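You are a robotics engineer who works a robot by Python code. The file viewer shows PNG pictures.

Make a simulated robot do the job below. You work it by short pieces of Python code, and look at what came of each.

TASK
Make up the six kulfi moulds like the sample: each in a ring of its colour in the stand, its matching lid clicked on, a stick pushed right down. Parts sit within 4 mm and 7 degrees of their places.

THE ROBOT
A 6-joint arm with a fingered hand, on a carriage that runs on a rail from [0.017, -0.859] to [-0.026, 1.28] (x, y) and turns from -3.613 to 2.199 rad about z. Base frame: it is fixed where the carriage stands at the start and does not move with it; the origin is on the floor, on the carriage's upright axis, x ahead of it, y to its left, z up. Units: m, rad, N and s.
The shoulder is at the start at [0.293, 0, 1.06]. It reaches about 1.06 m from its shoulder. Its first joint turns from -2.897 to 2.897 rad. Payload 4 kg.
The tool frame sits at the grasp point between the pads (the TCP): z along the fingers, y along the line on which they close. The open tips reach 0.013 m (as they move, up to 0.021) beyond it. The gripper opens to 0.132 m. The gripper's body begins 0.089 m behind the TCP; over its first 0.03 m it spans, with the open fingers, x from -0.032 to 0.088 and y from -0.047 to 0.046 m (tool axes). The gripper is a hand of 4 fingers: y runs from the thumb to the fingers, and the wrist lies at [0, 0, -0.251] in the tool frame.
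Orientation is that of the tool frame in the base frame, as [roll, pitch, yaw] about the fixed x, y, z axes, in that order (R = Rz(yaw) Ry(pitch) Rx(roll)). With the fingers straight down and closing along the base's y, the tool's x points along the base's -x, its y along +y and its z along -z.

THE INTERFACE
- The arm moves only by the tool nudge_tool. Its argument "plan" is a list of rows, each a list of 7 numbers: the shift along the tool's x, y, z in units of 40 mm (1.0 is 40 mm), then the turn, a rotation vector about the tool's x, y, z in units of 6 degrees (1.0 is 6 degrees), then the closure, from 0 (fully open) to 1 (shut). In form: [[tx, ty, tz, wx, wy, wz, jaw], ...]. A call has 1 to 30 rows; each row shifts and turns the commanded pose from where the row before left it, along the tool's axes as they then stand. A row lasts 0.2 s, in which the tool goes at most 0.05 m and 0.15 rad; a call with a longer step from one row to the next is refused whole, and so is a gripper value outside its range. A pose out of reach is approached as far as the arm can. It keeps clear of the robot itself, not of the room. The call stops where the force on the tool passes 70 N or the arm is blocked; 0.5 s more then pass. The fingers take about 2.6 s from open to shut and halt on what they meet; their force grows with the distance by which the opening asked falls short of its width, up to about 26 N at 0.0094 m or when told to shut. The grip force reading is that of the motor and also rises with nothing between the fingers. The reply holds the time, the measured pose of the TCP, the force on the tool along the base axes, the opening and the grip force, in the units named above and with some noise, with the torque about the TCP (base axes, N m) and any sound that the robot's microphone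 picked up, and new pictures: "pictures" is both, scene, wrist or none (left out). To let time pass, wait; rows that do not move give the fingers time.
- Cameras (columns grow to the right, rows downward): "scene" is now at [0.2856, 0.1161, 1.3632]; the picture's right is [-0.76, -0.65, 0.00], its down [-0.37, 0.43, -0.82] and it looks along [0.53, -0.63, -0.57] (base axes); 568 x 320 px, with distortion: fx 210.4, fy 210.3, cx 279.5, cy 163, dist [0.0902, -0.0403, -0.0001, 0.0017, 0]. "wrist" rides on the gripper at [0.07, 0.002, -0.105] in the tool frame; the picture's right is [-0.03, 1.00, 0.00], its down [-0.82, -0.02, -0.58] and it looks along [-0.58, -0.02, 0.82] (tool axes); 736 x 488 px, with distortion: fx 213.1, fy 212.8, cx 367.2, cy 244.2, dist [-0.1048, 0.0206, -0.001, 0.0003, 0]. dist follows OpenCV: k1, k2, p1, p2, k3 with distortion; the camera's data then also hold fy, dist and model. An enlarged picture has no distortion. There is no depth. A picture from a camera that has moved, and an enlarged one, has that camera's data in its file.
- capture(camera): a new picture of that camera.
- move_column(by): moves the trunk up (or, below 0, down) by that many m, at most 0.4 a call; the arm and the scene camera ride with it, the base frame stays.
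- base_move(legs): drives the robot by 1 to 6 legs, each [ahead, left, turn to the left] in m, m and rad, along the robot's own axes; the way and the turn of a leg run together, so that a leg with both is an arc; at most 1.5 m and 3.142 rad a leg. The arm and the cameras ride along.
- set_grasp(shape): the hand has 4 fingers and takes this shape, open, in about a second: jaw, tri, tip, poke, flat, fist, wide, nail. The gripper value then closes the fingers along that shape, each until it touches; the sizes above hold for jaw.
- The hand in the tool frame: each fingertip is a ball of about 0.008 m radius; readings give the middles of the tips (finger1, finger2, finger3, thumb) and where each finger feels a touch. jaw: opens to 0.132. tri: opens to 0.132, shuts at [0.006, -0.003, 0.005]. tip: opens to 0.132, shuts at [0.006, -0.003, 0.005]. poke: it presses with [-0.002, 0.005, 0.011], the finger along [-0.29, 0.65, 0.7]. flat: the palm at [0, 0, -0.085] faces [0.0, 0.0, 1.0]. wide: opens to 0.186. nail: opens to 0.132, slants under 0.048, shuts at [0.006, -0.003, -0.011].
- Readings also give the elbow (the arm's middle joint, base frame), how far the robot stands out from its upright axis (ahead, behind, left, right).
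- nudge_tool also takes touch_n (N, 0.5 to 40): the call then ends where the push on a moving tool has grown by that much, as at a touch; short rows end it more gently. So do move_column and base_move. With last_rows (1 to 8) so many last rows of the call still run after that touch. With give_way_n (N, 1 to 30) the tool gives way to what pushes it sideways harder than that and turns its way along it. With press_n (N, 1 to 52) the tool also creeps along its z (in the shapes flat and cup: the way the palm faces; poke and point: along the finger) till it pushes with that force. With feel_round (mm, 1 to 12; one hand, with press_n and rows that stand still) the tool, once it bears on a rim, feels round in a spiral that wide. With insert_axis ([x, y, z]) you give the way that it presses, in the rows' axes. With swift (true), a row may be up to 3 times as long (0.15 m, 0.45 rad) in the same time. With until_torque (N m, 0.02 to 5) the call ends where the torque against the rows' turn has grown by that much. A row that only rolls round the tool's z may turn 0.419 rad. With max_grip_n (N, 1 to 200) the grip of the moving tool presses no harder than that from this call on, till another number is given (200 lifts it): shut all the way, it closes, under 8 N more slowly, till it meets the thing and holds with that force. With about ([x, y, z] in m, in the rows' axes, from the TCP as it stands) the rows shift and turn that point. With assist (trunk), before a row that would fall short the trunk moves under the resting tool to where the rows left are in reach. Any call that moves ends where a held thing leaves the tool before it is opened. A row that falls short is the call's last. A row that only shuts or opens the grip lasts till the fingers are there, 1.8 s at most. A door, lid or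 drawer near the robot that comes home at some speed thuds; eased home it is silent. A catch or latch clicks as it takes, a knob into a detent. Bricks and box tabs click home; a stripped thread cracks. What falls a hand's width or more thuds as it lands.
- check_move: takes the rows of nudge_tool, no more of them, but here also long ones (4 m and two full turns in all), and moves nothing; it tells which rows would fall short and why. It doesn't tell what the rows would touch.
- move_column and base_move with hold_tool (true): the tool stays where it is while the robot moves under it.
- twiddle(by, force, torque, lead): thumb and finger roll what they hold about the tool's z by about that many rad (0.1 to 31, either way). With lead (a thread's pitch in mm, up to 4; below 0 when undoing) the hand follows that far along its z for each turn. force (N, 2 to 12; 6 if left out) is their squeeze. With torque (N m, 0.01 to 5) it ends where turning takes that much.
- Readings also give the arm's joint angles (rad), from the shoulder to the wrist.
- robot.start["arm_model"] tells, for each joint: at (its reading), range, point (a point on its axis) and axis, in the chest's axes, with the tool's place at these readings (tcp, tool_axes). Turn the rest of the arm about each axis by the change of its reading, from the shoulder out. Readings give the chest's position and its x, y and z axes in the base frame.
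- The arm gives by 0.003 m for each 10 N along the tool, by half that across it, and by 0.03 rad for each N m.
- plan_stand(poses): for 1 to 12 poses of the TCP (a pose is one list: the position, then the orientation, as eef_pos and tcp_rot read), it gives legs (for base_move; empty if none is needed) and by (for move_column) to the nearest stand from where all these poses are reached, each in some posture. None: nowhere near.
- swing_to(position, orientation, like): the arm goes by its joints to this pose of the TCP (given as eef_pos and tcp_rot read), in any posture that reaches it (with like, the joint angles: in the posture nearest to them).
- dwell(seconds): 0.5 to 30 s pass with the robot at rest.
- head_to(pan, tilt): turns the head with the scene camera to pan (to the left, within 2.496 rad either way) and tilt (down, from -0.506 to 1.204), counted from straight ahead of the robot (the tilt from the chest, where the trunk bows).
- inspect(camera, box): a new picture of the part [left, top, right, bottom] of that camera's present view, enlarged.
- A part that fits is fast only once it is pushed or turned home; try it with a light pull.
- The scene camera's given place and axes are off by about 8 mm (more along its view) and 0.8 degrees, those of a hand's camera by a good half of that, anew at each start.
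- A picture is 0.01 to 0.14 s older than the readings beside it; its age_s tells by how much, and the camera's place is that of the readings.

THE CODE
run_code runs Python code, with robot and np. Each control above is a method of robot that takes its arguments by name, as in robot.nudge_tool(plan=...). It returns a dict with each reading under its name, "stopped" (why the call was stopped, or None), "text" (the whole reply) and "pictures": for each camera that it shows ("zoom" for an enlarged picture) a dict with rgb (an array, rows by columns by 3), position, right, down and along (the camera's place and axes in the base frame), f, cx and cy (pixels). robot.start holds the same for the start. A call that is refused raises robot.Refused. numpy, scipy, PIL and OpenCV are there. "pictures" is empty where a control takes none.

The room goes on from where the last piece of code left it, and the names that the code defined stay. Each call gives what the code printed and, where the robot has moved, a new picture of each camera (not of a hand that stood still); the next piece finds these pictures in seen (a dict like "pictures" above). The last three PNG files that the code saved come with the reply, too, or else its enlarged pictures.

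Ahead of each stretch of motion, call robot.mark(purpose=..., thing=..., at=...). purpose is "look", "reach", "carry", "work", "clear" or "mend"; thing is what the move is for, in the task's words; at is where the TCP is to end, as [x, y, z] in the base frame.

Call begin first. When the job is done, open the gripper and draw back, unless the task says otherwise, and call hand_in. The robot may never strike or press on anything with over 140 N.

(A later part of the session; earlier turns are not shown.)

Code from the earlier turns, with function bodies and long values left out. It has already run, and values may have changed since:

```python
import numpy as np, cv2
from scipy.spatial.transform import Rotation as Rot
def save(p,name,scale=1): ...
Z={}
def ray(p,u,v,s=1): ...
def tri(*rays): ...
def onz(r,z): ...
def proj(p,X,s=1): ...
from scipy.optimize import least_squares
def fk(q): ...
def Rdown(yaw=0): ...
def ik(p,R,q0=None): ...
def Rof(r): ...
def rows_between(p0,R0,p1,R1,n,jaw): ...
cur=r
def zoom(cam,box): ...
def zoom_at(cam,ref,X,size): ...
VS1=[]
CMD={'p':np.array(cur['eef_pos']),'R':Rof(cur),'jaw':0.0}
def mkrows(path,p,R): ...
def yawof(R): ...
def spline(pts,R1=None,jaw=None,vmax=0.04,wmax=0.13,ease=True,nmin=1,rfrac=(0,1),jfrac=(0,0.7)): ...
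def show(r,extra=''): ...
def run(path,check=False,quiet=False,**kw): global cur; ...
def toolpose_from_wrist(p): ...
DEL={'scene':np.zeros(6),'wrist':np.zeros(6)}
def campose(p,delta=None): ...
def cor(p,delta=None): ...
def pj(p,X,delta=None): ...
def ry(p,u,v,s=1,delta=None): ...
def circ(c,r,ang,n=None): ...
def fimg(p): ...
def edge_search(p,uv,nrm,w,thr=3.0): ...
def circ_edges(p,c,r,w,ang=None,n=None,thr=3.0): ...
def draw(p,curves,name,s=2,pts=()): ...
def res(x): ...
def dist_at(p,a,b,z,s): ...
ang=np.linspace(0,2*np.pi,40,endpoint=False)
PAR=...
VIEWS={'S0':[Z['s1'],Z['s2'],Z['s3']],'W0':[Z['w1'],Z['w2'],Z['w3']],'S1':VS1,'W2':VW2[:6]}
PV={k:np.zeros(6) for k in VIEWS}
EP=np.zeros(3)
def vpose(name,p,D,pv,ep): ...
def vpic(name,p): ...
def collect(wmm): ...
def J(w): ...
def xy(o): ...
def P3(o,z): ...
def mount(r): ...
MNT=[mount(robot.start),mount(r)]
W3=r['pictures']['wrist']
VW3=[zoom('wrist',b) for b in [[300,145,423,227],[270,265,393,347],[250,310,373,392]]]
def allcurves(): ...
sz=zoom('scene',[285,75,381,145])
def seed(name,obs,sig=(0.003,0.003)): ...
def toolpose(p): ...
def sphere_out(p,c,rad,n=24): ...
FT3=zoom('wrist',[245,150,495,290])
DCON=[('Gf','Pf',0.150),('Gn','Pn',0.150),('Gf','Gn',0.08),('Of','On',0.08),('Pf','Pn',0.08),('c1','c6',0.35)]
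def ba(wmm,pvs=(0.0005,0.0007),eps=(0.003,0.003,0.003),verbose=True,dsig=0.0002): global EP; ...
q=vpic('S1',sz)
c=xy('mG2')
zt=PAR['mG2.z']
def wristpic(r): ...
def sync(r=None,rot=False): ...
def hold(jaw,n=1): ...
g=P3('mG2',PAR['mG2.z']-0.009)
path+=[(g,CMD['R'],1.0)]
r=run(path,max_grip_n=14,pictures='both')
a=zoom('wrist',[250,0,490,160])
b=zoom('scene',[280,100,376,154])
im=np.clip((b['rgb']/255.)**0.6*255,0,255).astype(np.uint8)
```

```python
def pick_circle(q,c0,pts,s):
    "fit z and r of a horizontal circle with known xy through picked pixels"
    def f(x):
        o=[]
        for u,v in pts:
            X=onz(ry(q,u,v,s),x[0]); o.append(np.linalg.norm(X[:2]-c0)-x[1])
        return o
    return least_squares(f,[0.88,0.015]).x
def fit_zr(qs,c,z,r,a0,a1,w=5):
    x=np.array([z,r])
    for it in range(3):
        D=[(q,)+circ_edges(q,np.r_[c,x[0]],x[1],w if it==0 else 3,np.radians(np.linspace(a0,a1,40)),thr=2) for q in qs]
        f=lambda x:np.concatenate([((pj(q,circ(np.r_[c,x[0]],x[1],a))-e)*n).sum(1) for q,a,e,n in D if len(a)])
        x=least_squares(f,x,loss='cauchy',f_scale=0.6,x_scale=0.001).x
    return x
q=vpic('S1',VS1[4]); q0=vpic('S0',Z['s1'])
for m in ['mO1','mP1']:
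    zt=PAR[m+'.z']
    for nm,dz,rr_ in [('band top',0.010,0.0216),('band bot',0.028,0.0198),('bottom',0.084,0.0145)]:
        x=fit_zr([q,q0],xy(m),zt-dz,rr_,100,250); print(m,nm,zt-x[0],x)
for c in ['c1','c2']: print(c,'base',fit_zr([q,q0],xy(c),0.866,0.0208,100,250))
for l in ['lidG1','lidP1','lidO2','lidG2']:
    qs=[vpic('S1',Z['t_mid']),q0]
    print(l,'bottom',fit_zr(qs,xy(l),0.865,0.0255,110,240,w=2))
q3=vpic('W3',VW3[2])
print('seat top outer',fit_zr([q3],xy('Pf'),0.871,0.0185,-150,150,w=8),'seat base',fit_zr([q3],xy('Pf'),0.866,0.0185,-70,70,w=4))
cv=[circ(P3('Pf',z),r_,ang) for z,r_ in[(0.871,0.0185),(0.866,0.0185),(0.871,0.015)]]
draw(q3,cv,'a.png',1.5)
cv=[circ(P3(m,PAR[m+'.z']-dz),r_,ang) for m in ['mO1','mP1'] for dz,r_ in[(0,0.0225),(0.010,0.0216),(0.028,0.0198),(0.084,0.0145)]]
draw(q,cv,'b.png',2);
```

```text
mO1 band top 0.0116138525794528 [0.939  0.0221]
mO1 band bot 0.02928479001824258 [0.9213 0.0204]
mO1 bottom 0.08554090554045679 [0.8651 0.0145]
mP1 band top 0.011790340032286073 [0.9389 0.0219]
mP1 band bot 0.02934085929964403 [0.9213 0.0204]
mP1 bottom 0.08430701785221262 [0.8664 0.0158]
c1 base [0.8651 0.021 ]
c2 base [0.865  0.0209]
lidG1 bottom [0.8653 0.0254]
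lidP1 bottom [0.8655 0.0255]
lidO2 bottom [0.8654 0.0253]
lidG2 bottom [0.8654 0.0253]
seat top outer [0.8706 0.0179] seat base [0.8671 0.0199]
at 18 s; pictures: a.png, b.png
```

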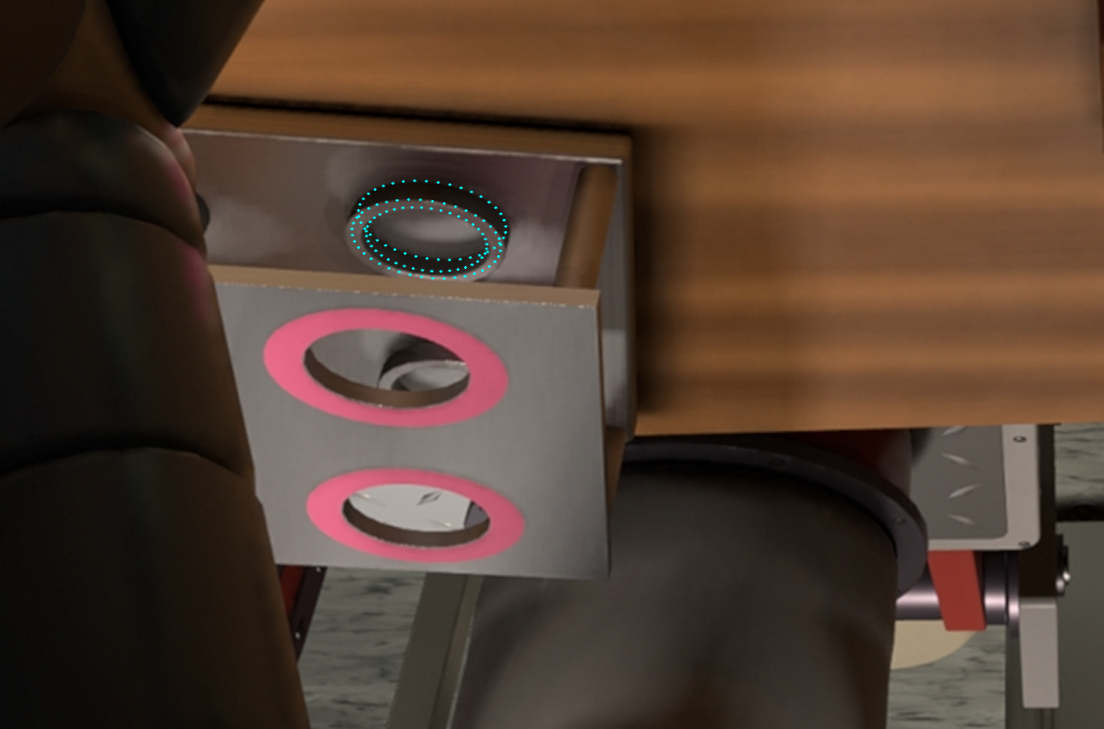

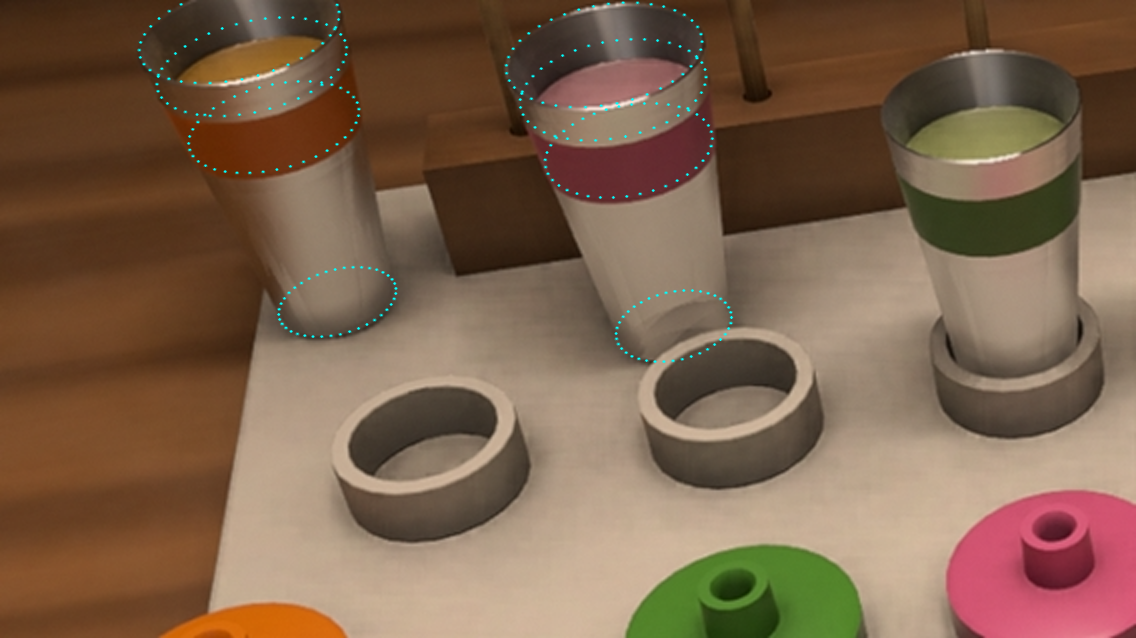

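```python
def Rm(d): return 0.023-0.009*d/0.085   # radius at depth d under the rim
def mould_curves(rim,ax,n=40):
    a=np.linspace(0,2*np.pi,n,endpoint=False)
    return [circ(rim-ax*d,Rm(d)+e,a,ax) for d,e in[(0,-0.0003),(0.0117,0.0003),(0.0293,0.0004),(0.085,0)]]
qa=a; qb=vpic('S1',b)
def lying(x):
    ax=np.array([np.cos(x[3])*np.cos(x[4]),np.sin(x[3])*np.cos(x[4]),np.sin(x[4])]); return x[:3],ax
picks=[(qa,1.5,1,[(314,62),(400,22),(480,12),(560,11),(650,35)]),(qa,1.5,2,[(354,264),(420,253),(490,246),(560,241),(632,243)]),(qa,1.5,3,[(455,678),(490,687),(530,688),(570,680),(594,664)]),
 (qb,2,1,[(374,290),(385,258),(410,236),(440,223),(470,224)]),(qb,2,2,[(396,325),(405,295),(430,270),(460,258),(495,262)]),(qb,2,3,[(505,442),(540,432),(559,400),(535,371),(490,388),(473,415)])]
def f(x):
    rim,ax=lying(x);cv=mould_curves(rim,ax,360);o=[]
    for q,s,i,pts in picks:
        uv=(pj(q,cv[i])+.5)*s-.5
        o+=[np.linalg.norm(uv-np.array(p),axis=1).min() for p in pts]
    return np.r_[o,(x[4]-np.radians(6))*500]
s=least_squares(f,[1.075,-0.76,0.88,0.0,0.105],x_scale=[.001,.001,.001,.01,.01],diff_step=1e-3,loss='soft_l1')
print(s.x,np.degrees(s.x[3:]),np.round(s.fun,1))
rimL,axL=lying(s.x)
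draw(qa,mould_curves(rimL,axL),'a.png',1.5);draw(qb,mould_curves(rimL,axL),'b.png',2)
# wall / upstand
for uv in [(30,250),(300,220),(1000,140)]: print(onz(ry(qb,*uv,2),0.857))
```

```text
[ 1.0675 -0.7626  0.879  -0.0153  0.0914] [-0.8755  5.2364] [ 1.5  1.5  4.9 10.1 13.6  2.7  7.2  3.3  2.2  8.7  4.3  0.6  2.2  4.2 13.7  1.4  2.3  0.7  1.   0.5  1.2  0.1  0.9  1.2  0.7  0.7  3.   1.7  0.9
  2.8  0.3 -6.7]
[ 1.1471 -0.6432  0.857 ]
[ 1.1478 -0.7456  0.857 ]
[ 1.1516 -1.0328  0.857 ]
at 18 s; pictures: a.png, b.png
```

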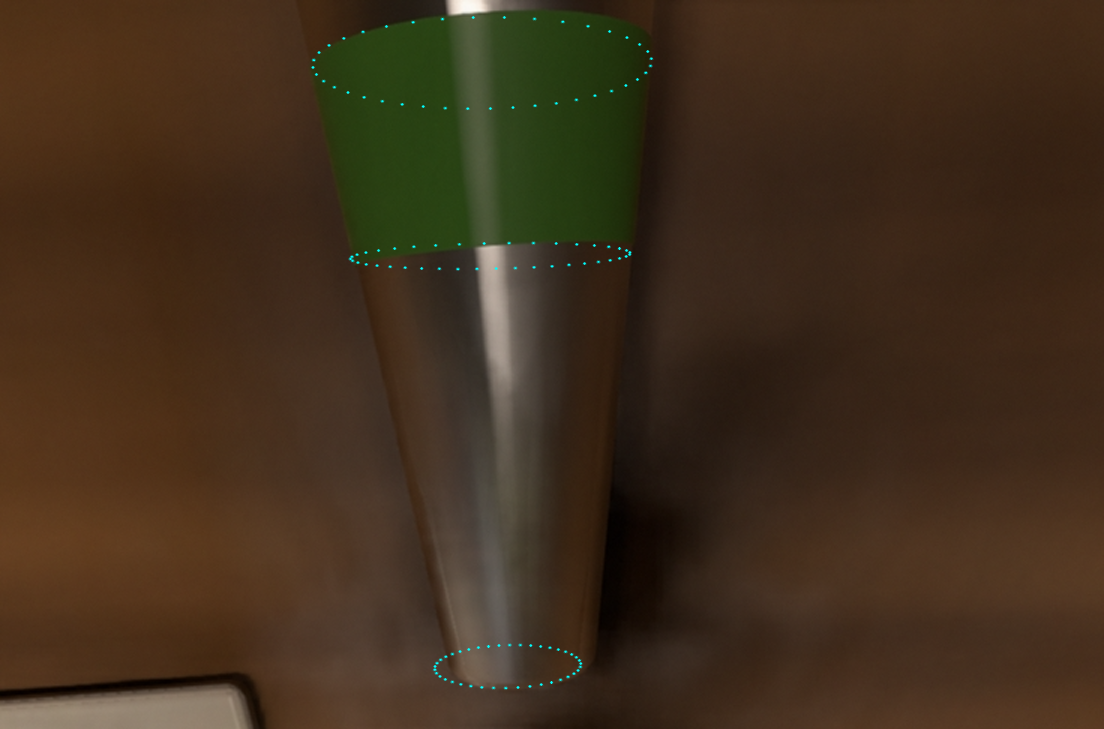

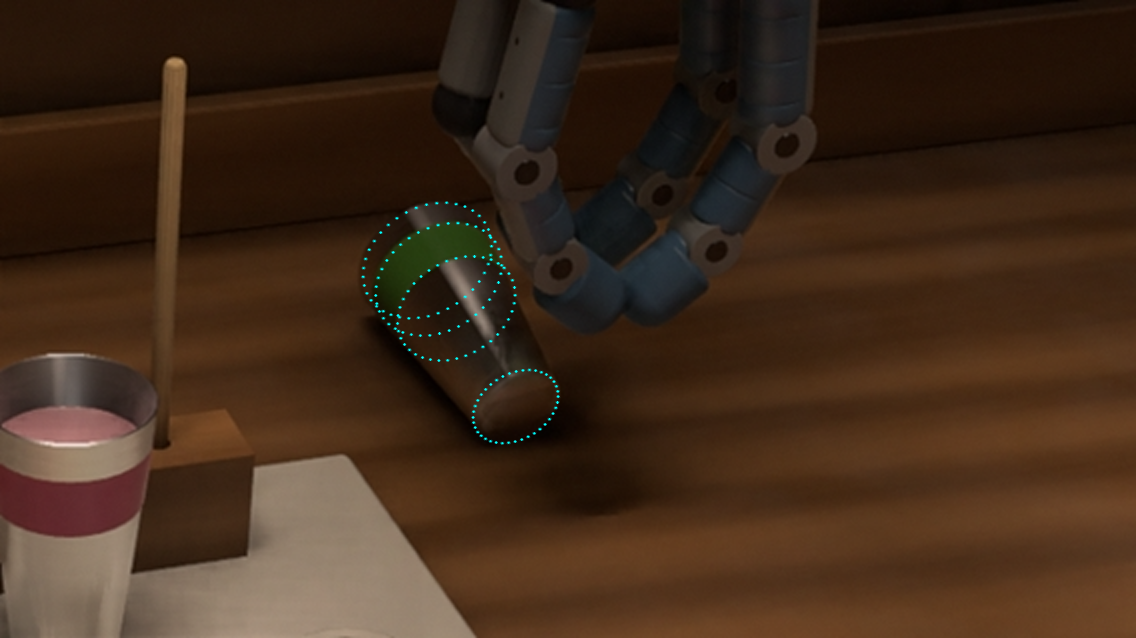

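```python
CH=np.array([0.3252,-0.6229,0.9821]);RCH=Rot.from_euler('z',-0.0172).as_matrix()
def ikw(p,R,q0): return ik(RCH.T@(np.array(p)-CH),RCH.T@R,q0)
def Rside(phi,t=6):
    phi,t=np.radians(phi),np.radians(t)
    z=np.array([np.cos(phi)*np.cos(t),np.sin(phi)*np.cos(t),-np.sin(t)]);x=np.array([np.cos(phi)*np.sin(t),np.sin(phi)*np.sin(t),np.cos(t)])
    return np.array([x,np.cross(z,x),z]).T
def sim(path,q,every=1):
    for i,(p,R,j) in enumerate(path):
        q,e=ikw(p,R,q)
        if i%every==0 or i==len(path)-1: print(i,np.round(p,3),np.round(q[[0,1,3,4,5,6]],2),round(e,4),'wrist',np.round(p-0.251*R[:,2],3))
    return q
keep=dict(CMD)
q=np.array(cur['joint angles'])
q,e=ikw([1.044,-0.763,0.881],Rdown(180),q);print(q,e)
print(ikw([1.044,-0.763,0.95],Rdown(180),q))
for ring,phi in [('Gf',-60),('Gn',-65)]:
    CMD.update(p=np.array([1.044,-0.763,0.881]),R=Rdown(180))
    path=spline([(1.04,-0.763,0.93),(0.95,-0.745,1.04),(0.78,-0.62,1.09),P3(ring,1.05),P3(ring,0.93)],Rside(phi),vmax=0.04,rfrac=(0.08,0.75))
    print(ring);sim(path,q,2)
CMD.update(keep)
```

```text
[ 0.1754  0.9205  0.      0.9551 -0.      1.2662  1.3782] 3.966734776112368e-08
(array([ 0.1754,  0.8898,  0.    ,  0.831 , -0.    ,  1.4209,  1.3782]), np.float64(1.75698054730579e-11))
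Gf
0 [ 1.044 -0.763  0.895] [ 0.18  0.91  0.94 -0.    1.29  1.38] 0.0 wrist [ 1.044 -0.763  1.146]
2 [ 1.029 -0.762  0.96 ] [ 0.17  0.78  1.01 -0.02  1.29  1.43] 0.0 wrist [ 1.016 -0.753  1.211]
4 [ 0.982 -0.753  1.017] [ 0.13  0.49  1.4  -0.15  1.    1.65] 0.0 wrist [ 0.923 -0.712  1.258]
6 [ 0.921 -0.733  1.054] [ 0.05  0.24  1.74 -0.41  0.77  2.03] 0.0 wrist [ 0.824 -0.656  1.273]
8 [ 0.862 -0.693  1.076] [-0.12  0.06  2.   -0.84  0.74  2.65] 0.0 wrist [ 0.738 -0.579  1.262]
10 [ 0.806 -0.644  1.088] [-0.33 -0.05  2.12 -1.03  0.92  3.  ] 0.0238 wrist [ 0.666 -0.496  1.234]
12 [ 0.753 -0.592  1.089] [-0.5  -0.1   2.14 -0.98  1.12  3.  ] 0.083 wrist [ 0.609 -0.412  1.188]
14 [ 0.705 -0.535  1.081] [-0.7  -0.08  2.1  -0.96  1.34  3.  ] 0.1458 wrist [ 0.572 -0.329  1.131]
16 [ 0.661 -0.477  1.066] [-0.89  0.02  2.04 -0.93  1.54  3.  ] 0.1862 wrist [ 0.536 -0.261  1.093]
18 [ 0.647 -0.459  1.005] [-0.9   0.09  2.08 -0.84  1.45  3.  ] 0.2102 wrist [ 0.522 -0.242  1.031]
20 [ 0.647 -0.459  0.94 ] [-0.83  0.15  2.12 -0.76  1.29  3.  ] 0.229 wrist [ 0.522 -0.242  0.966]
21 [ 0.647 -0.459  0.93 ] [-0.82  0.17  2.13 -0.75  1.27  3.  ] 0.2318 wrist [ 0.522 -0.242  0.956]
Gn
0 [ 1.044 -0.763  0.895] [ 0.18  0.91  0.94 -0.    1.29  1.38] 0.0 wrist [ 1.044 -0.763  1.146]
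2 [ 1.028 -0.762  0.963] [ 0.17  0.79  1.   -0.02  1.31  1.42] 0.0 wrist [ 1.017 -0.754  1.213]
4 [ 0.978 -0.752  1.02 ] [ 0.13  0.49  1.38 -0.15  1.04  1.65] 0.0 wrist [ 0.925 -0.712  1.262]
6 [ 0.915 -0.729  1.057] [ 0.04  0.24  1.72 -0.4   0.83  2.02] 0.0 wrist [ 0.827 -0.652  1.279]
8 [ 0.856 -0.684  1.078] [-0.14  0.06  1.97 -0.78  0.8   2.6 ] 0.0 wrist [ 0.742 -0.57   1.271]
10 [ 0.798 -0.634  1.089] [-0.37 -0.03  2.11 -0.99  0.99  3.  ] 0.0172 wrist [ 0.669 -0.485  1.244]
12 [ 0.738 -0.586  1.089] [-0.53 -0.1   2.13 -0.93  1.18  3.  ] 0.0762 wrist [ 0.606 -0.404  1.201]
14 [ 0.678 -0.538  1.084] [-0.72 -0.12  2.13 -0.9   1.39  3.  ] 0.1385 wrist [ 0.555 -0.328  1.149]
16 [ 0.619 -0.488  1.075] [-0.94 -0.04  2.09 -0.9   1.64  3.  ] 0.1953 wrist [ 0.513 -0.262  1.101]
18 [ 0.568 -0.446  1.046] [-1.09  0.04  2.07 -0.82  1.72  3.  ] 0.2203 wrist [ 0.463 -0.22   1.072]
20 [ 0.568 -0.446  0.969] [-1.    0.09  2.15 -0.7   1.49  3.  ] 0.2437 wrist [ 0.463 -0.22   0.995]
22 [ 0.568 -0.446  0.93 ] [-0.95  0.12  2.18 -0.64  1.37  3.  ] 0.254 wrist [ 0.463 -0.22   0.956]
at 18 s; pictures: none, as the robot has not moved
```

```python
def checkpath(path):
    return robot.check_move(plan=mkrows(path,keep['p'],keep['R']))['text']
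for ring,phi in [('Gf',102)]:
    CMD.update(p=np.array([1.044,-0.763,0.881]),R=Rdown(180))
    path=spline([(1.04,-0.763,0.93),(0.95,-0.73,1.05),(0.78,-0.58,1.10),P3(ring,1.06),P3(ring,0.93)],Rside(phi),vmax=0.04,rfrac=(0.08,0.8))
    print(ring,len(path));sim(path,q,2)
    print(checkpath([(np.array([1.044,-0.763,0.95]),Rdown(180),0.5),(np.array([1.044,-0.763,0.881]),Rdown(180),0.5)]+path))
CMD.update(keep)
save(zoom('scene',[270,0,400,150]),'a.png',2)
```

```text
Gf 25
0 [ 1.044 -0.763  0.893] [ 0.18  0.91  0.94 -0.    1.29  1.38] 0.0 wrist [ 1.044 -0.763  1.144]
2 [ 1.034 -0.762  0.952] [0.19 0.84 0.93 0.03 1.36 1.33] 0.0 wrist [ 1.029 -0.768  1.202]
4 [ 1.    -0.751  1.006] [0.25 0.66 1.13 0.23 1.29 1.05] 0.0 wrist [ 0.969 -0.798  1.251]
6 [ 0.954 -0.732  1.048] [0.31 0.5  1.33 0.44 1.27 0.74] 0.0 wrist [ 0.905 -0.822  1.277]
8 [ 0.903 -0.698  1.072] [0.36 0.38 1.53 0.64 1.29 0.44] 0.0 wrist [ 0.846 -0.831  1.277]
10 [ 0.857 -0.654  1.088] [0.39 0.29 1.7  0.82 1.35 0.15] 0.0 wrist [ 0.802 -0.826  1.263]
12 [ 0.81  -0.609  1.098] [ 0.39  0.23  1.85  0.96  1.45 -0.12] 0.0 wrist [ 0.769 -0.813  1.238]
14 [ 0.762 -0.564  1.099] [ 0.37  0.2   2.    1.06  1.55 -0.39] 0.0 wrist [ 0.742 -0.792  1.202]
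16 [ 0.714 -0.52   1.093] [ 0.32  0.2   2.14  1.12  1.64 -0.66] 0.0 wrist [ 0.724 -0.762  1.158]
18 [ 0.667 -0.477  1.078] [ 0.23  0.24  2.25  1.15  1.72 -0.95] 0.0 wrist [ 0.712 -0.722  1.11 ]
20 [ 0.647 -0.459  1.029] [ 0.19  0.33  2.34  1.15  1.66 -1.14] 0.0 wrist [ 0.699 -0.703  1.055]
22 [ 0.647 -0.459  0.963] [ 0.19  0.49  2.36  1.14  1.59 -1.3 ] 0.0 wrist [ 0.699 -0.703  0.989]
24 [ 0.647 -0.459  0.93 ] [ 0.19  0.58  2.35  1.14  1.55 -1.38] 0.0 wrist [ 0.699 -0.703  0.956]
every row is in reach
fingertips at the last pose, as now bent (base frame): [[0.656, -0.449, 0.949], [0.656, -0.453, 0.914], [0.644, -0.455, 0.914], [0.645, -0.451, 0.95]]
at 18 s; pictures: scene, wrist, a.png
```

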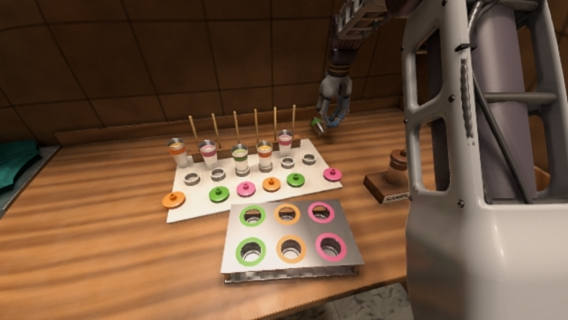

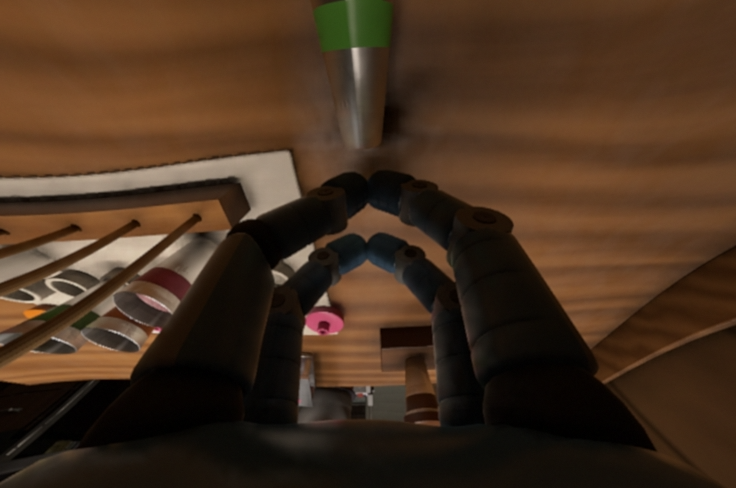

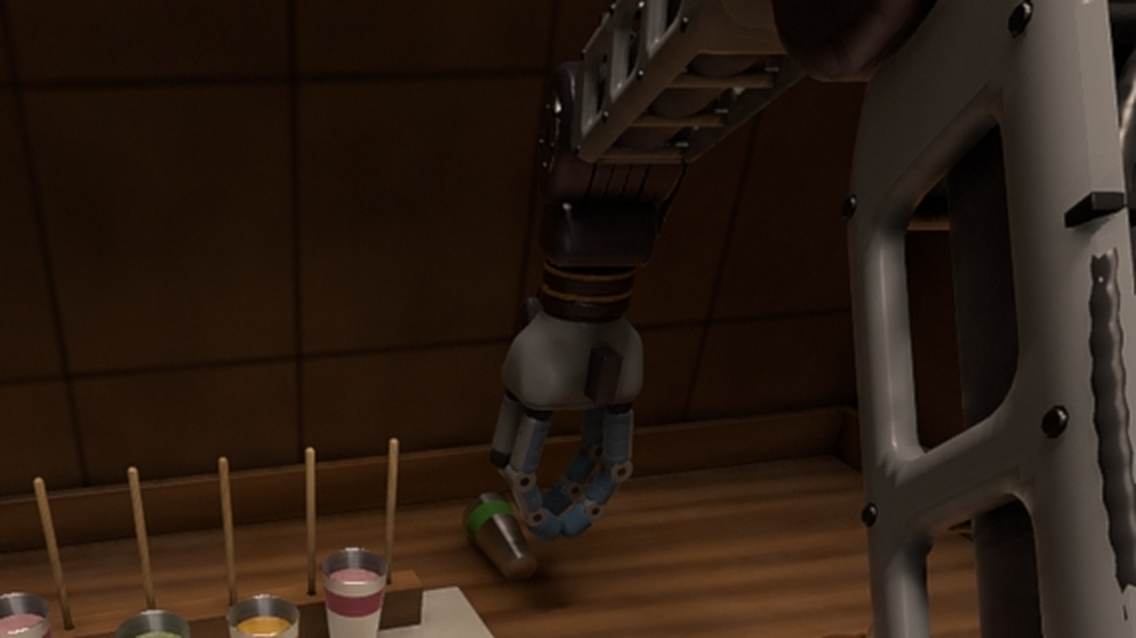

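```python
robot.mark(purpose='mend',thing='tipped green kulfi mould',at=[1.044,-0.763,0.935])
path=spline([(1.0,-0.764,0.94),(1.044,-0.763,0.935)],jaw=J(0.072),vmax=0.02,jfrac=(0,0.3))
r=run(path,check=True,pictures='both');print(r['fingertips']);MNT.append(mount(r))
wp=sync(r)
a=zoom('wrist',[250,90,490,270]);save(a,'a.png',1.5)
b=zoom('scene',[280,95,376,149]);save(b,'b.png',2)
```

```text
t=19.8 pos=[ 1.0462 -0.7638  0.9356] err_mm=[ 2.2 -0.8  0.6] rot_err=[ 0.03  0.17 -0.06] F=[-0.1, -0.7, 0.3] M=[0.0, -0.02, 0.03] w=0.0705 gf=0.0 stop=None 
   > joints allow a turn about the tool's z of: [1.571, -4.363]
[[0.0186, 0.0431, 0.0054], [-0.018, 0.0428, 0.0042], [-0.0186, -0.0429, 0.0057], [0.0181, -0.0444, 0.0049]]
  cam-implied tcp [ 1.0453 -0.7633  0.9351] vs cmd mm [ 1.3 -0.3  0.1] rot [ 0.04  0.1  -0.07]
at 20 s; pictures: scene, wrist, a.png, b.png
```

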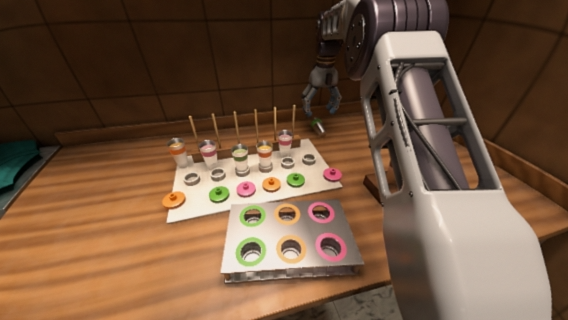

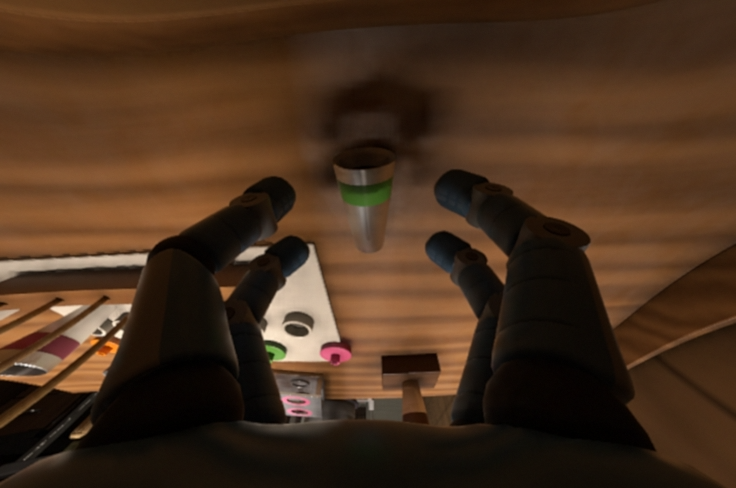

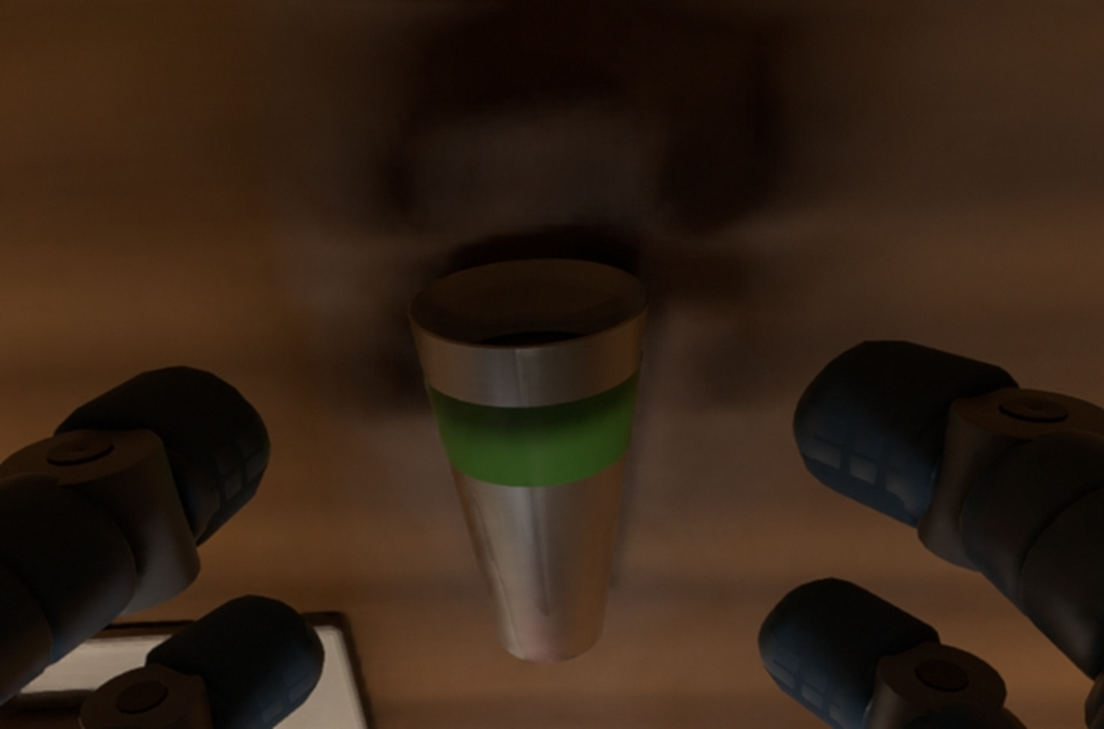

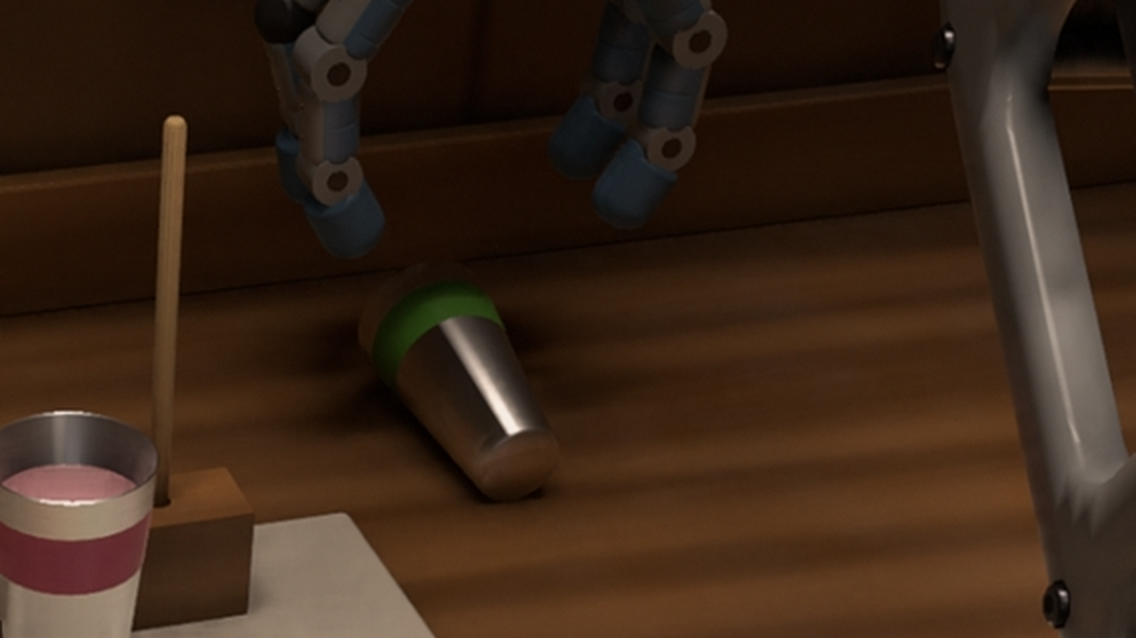

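```python
def fit_model(qs,model,x0,scale,prior=None,ws=(8,5,3),thr=1.0,verbose=True):
    """model(x,q)-> list of (centre,radius,normal,angles). Edge fit."""
    x=np.array(x0,float)
    for w in ws:
        D=[]
        for q in qs:
            for i,(c,r_,n,an) in enumerate(model(x,q)):
                if len(an)==0: continue
                a_,e,nr=circ_edges(q,c,r_,w,an,n,thr=thr)
                if len(a_): D.append((q,i,a_,e,nr))
        def f(x):
            ms={id(q):model(x,q) for q in qs}
            o=[((pj(q,circ(*ms[id(q)][i][:2],a_,ms[id(q)][i][2]))-e)*nr).sum(1) for q,i,a_,e,nr in D]
            if prior is not None: o.append(prior(x))
            return np.concatenate(o)
        s=least_squares(lambda y:f(x+y*scale),np.zeros(len(x)),loss='cauchy',f_scale=max(0.6,w/4),diff_step=None)
        x=x+s.x*scale
    if verbose: print('  fit n',len(s.fun),'med',round(np.median(abs(s.fun)),2),'inl',round((abs(s.fun)<1).mean(),2))
    return x
A60=np.linspace(0,2*np.pi,60,endpoint=False)
def facing(q,c,r_,ax,slope=0.105,lim=0.15):
    P=circ(c,r_,A60,ax);n=(P-c)/r_-slope*np.array(ax);o,_=campose(q);v=o-P;v/=np.linalg.norm(v,axis=1)[:,None]
    return A60[(n*v).sum(1)>lim]
def mould_model(rim,ax,q,parts=(0,1,2,3)):
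    out=[]
    for i,(d,e) in enumerate([(0,-0.0003),(0.0117,0.0003),(0.0293,0.0004),(0.085,0)]):
        c=rim-ax*d;r_=Rm(d)+e;o,_=campose(q)
        an=A60 if (i==0 and (o-c)@ax>0) else facing(q,c,r_,ax)
        out.append((c,r_,ax,an if i in parts else A60[:0]))
    return out
qb=vpic('S1',b)
x0=[1.0675,-0.7626,0.880,0.02,0.105];sc=np.array([.001,.001,.001,.01,.01])
pr=lambda x:np.array([(x[4]-0.105)*1000])
for qs in ([a],[qb],[a,qb]):
    x=fit_model(qs,lambda x,q:mould_model(*lying(x),q),x0,sc,(lambda x:np.r_[pr(x),(x[2]-0.880)*300]),ws=(10,6,3),thr=0.7);print(x,np.degrees(x[3:]))
rimL,axL=lying(x)
draw(a,mould_curves(rimL,axL),'a.png',1.5);draw(qb,mould_curves(rimL,axL),'b.png',2);
```

```text
fit n 123 med 0.36 inl 0.93
[ 1.0673 -0.762   0.8793  0.0263  0.1129] [1.5047 6.4679]
  fit n 106 med 0.28 inl 0.9
[ 1.0646 -0.7597  0.881   0.0123  0.1051] [0.7027 6.0203]
  fit n 216 med 0.51 inl 0.71
[ 1.0675 -0.7619  0.8797  0.02    0.1096] [1.1442 6.2785]
at 20 s; pictures: a.png, b.png
```

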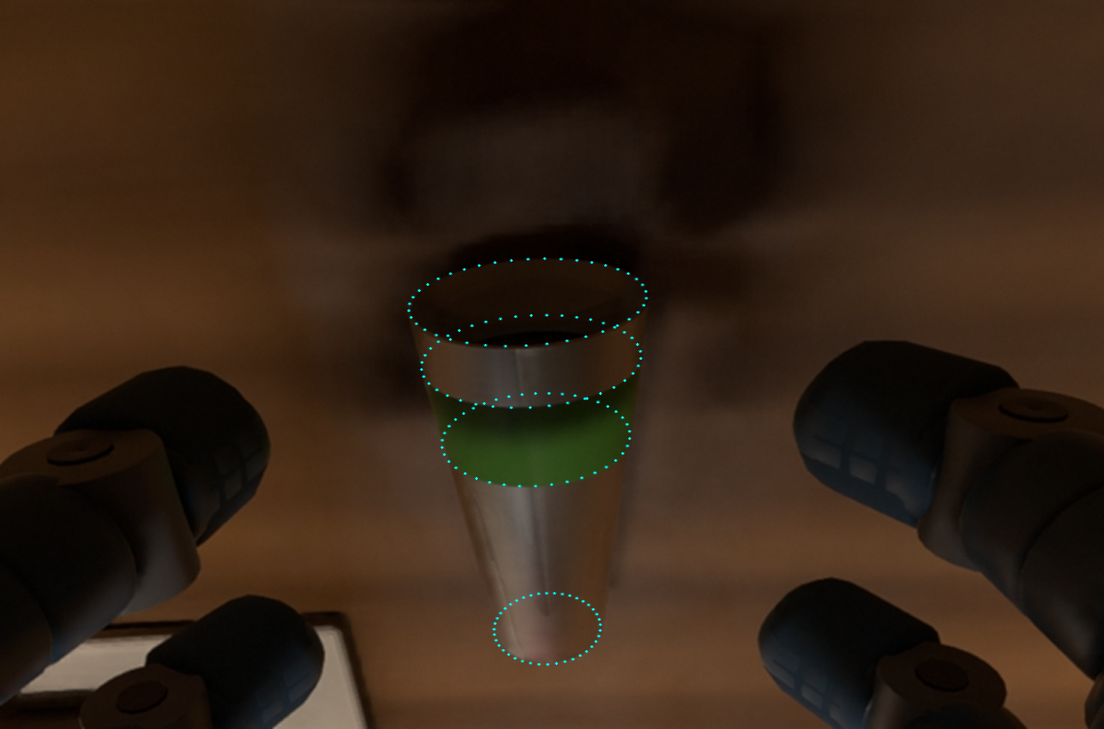

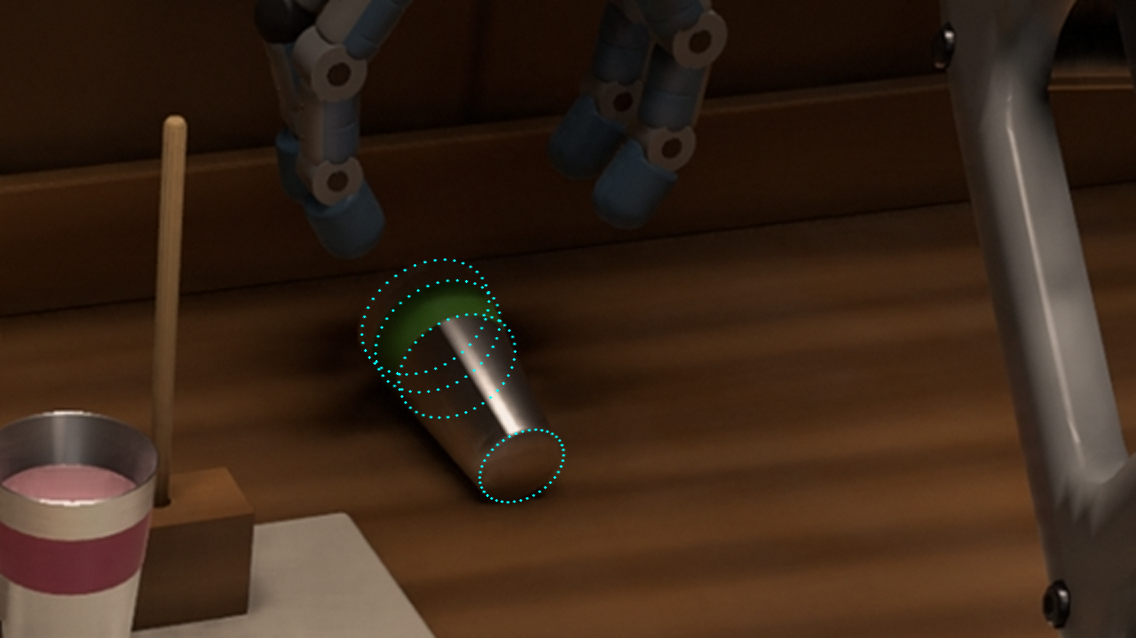

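```python
g=np.array([1.0428,-0.7626,0.881])
robot.mark(purpose='mend',thing='tipped green kulfi mould',at=list(g))
path=spline([g+[0,0,0.03],g],Rdown(181.5),jaw=J(0.058),vmax=0.018)
path+=[(g,path[-1][1],J(0.058))]+[(g,path[-1][1],J(w)) for w in (0.052,0.047,0.043,0.040)]
r=run(path,pictures='both');print(r['fingertips']);MNT.append(mount(r))
wp=sync(r)
a=zoom('wrist',[250,110,490,310]);save(a,'a.png',1.5)
b=zoom('scene',[280,95,376,149]);save(b,'b.png',2)
```

```text
t=22.7 pos=[ 1.0438 -0.7617  0.8833] err_mm=[1.  0.9 2.3] rot_err=[ 0.09  0.17 -0.35] F=[-0.4, 0.5, 0.9] M=[0.05, 0.01, -0.03] w=0.0386 gf=2.6 stop=None 
   > mean force: [0.06, -0.09, 0.37]
   > touch: [[0.0182, 0.0211, 0.005], [-0.017, 0.0164, 0.0075], [-0.0173, -0.0158, 0.007], [0.0185, -0.0231, 0.0067]]
   > joints allow a turn about the tool's z of: [1.571, -4.363]
[[0.018, 0.0269, 0.0043], [-0.0175, 0.0216, 0.0039], [-0.0175, -0.0214, 0.0042], [0.0184, -0.0289, 0.0052]]
  cam-implied tcp [ 1.0416 -0.7625  0.8817] vs cmd mm [-1.2  0.1  0.7] rot [ 0.1   0.2  -0.35]
at 23 s; pictures: scene, wrist, a.png, b.png
```

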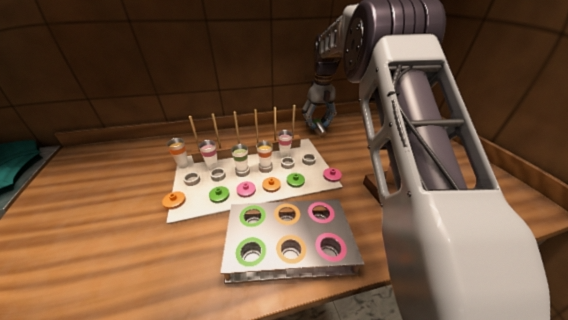

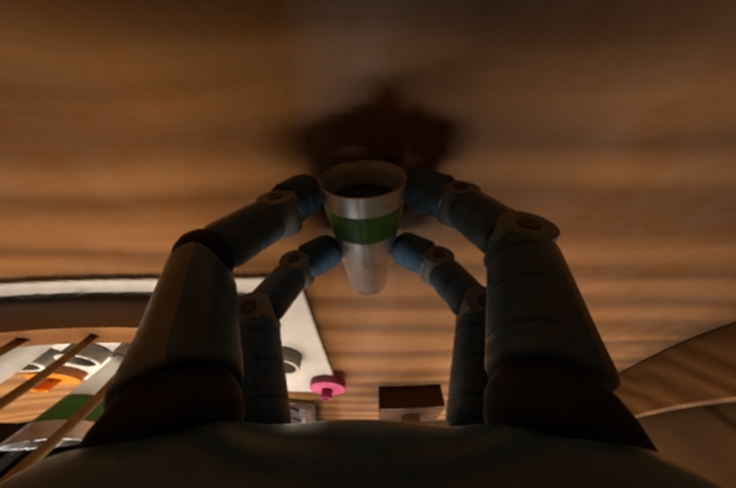

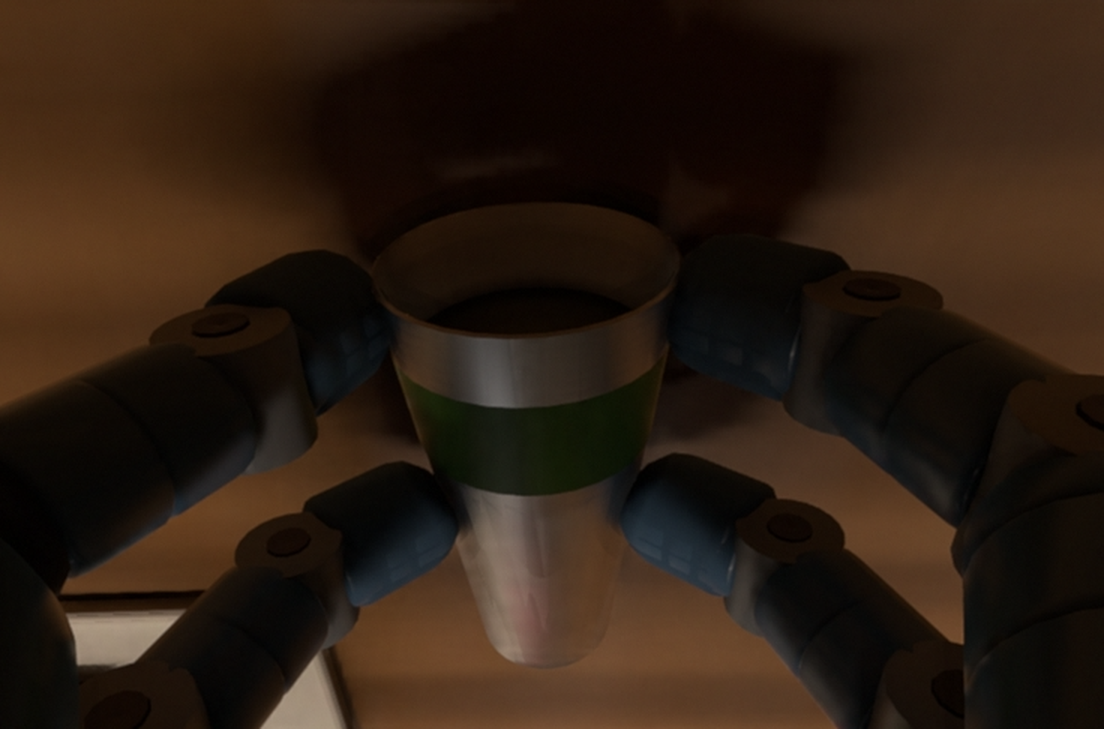

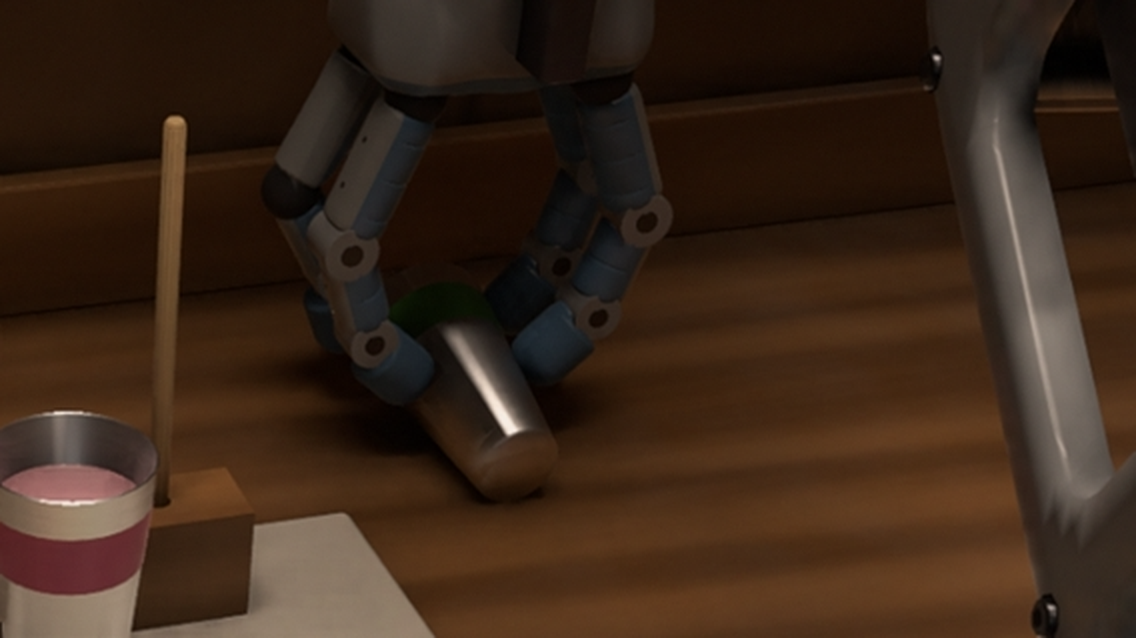

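```python
G1=dict(pic=a,r=r,scene=b)
x=fit_model([a],lambda x,q:mould_model(*lying(x),q),[1.0673,-0.762,0.8793,0.0263,0.11],sc,None,ws=(8,5,3),thr=0.7);print(x,np.degrees(x[3:]))
rim,ax=lying(x);tp,tR=toolpose(a)
rim_t=tR.T@(rim-tp);ax_t=tR.T@ax;print('in tool',rim_t,ax_t)
T=np.array(r['touch']);F=np.array(r['fingertips'])
for dz in [0,0.003,0.005,0.007,0.009]:
    out=[]
    for P in (T,F):
        v=P-(rim_t+[0,0,dz]);d=-v@ax_t;rad=np.linalg.norm(v+np.outer(d,ax_t),axis=1);out.append(np.round((rad-Rm(d))*1000,1))
    print(dz,'touch',out[0],'ball',out[1])
ims=[]
tp3,tR3=toolpose(W3);tips3=np.array([[0.018,0.0378,0.005],[-0.018,0.0378,0.005],[-0.018,-0.0382,0.005],[0.018,-0.0388,0.005]])
for dz,nm in[(0.004,'a.png'),(0.007,'b.png')]:
    draw(FT3,[sphere_out(FT3,tp3+tR3@(t-[0,0,dz]),0.0075) for t in tips3],nm,1.5)
draw(a,mould_curves(rim,ax)+[sphere_out(a,tp+tR@(t-[0,0,0.006]),0.007) for t in F],'c.png',1.5);
```

```text
fit n 109 med 0.28 inl 0.94
[ 1.0665 -0.7607  0.8787  0.0311  0.1034] [1.7825 5.9244]
in tool [ 0.025  -0.0013  0.0029] [ 0.9942 -0.0111 -0.1067]
0 touch [ 0.1 -1.3 -3.6 -0.2] ball [5.9 4.2 2.3 5.4]
0.003 touch [ 0.1 -1.1 -3.2 -0.5] ball [6.  4.8 2.9 5.3]
0.005 touch [ 0.3 -0.7 -2.7 -0.4] ball [6.2 5.4 3.5 5.5]
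0.007 touch [ 0.7 -0.  -1.9 -0.2] ball [6.5 6.2 4.3 5.8]
0.009 touch [ 1.2  0.8 -1.   0.2] ball [7.  7.1 5.2 6.2]
at 23 s; pictures: a.png, b.png, c.png
```

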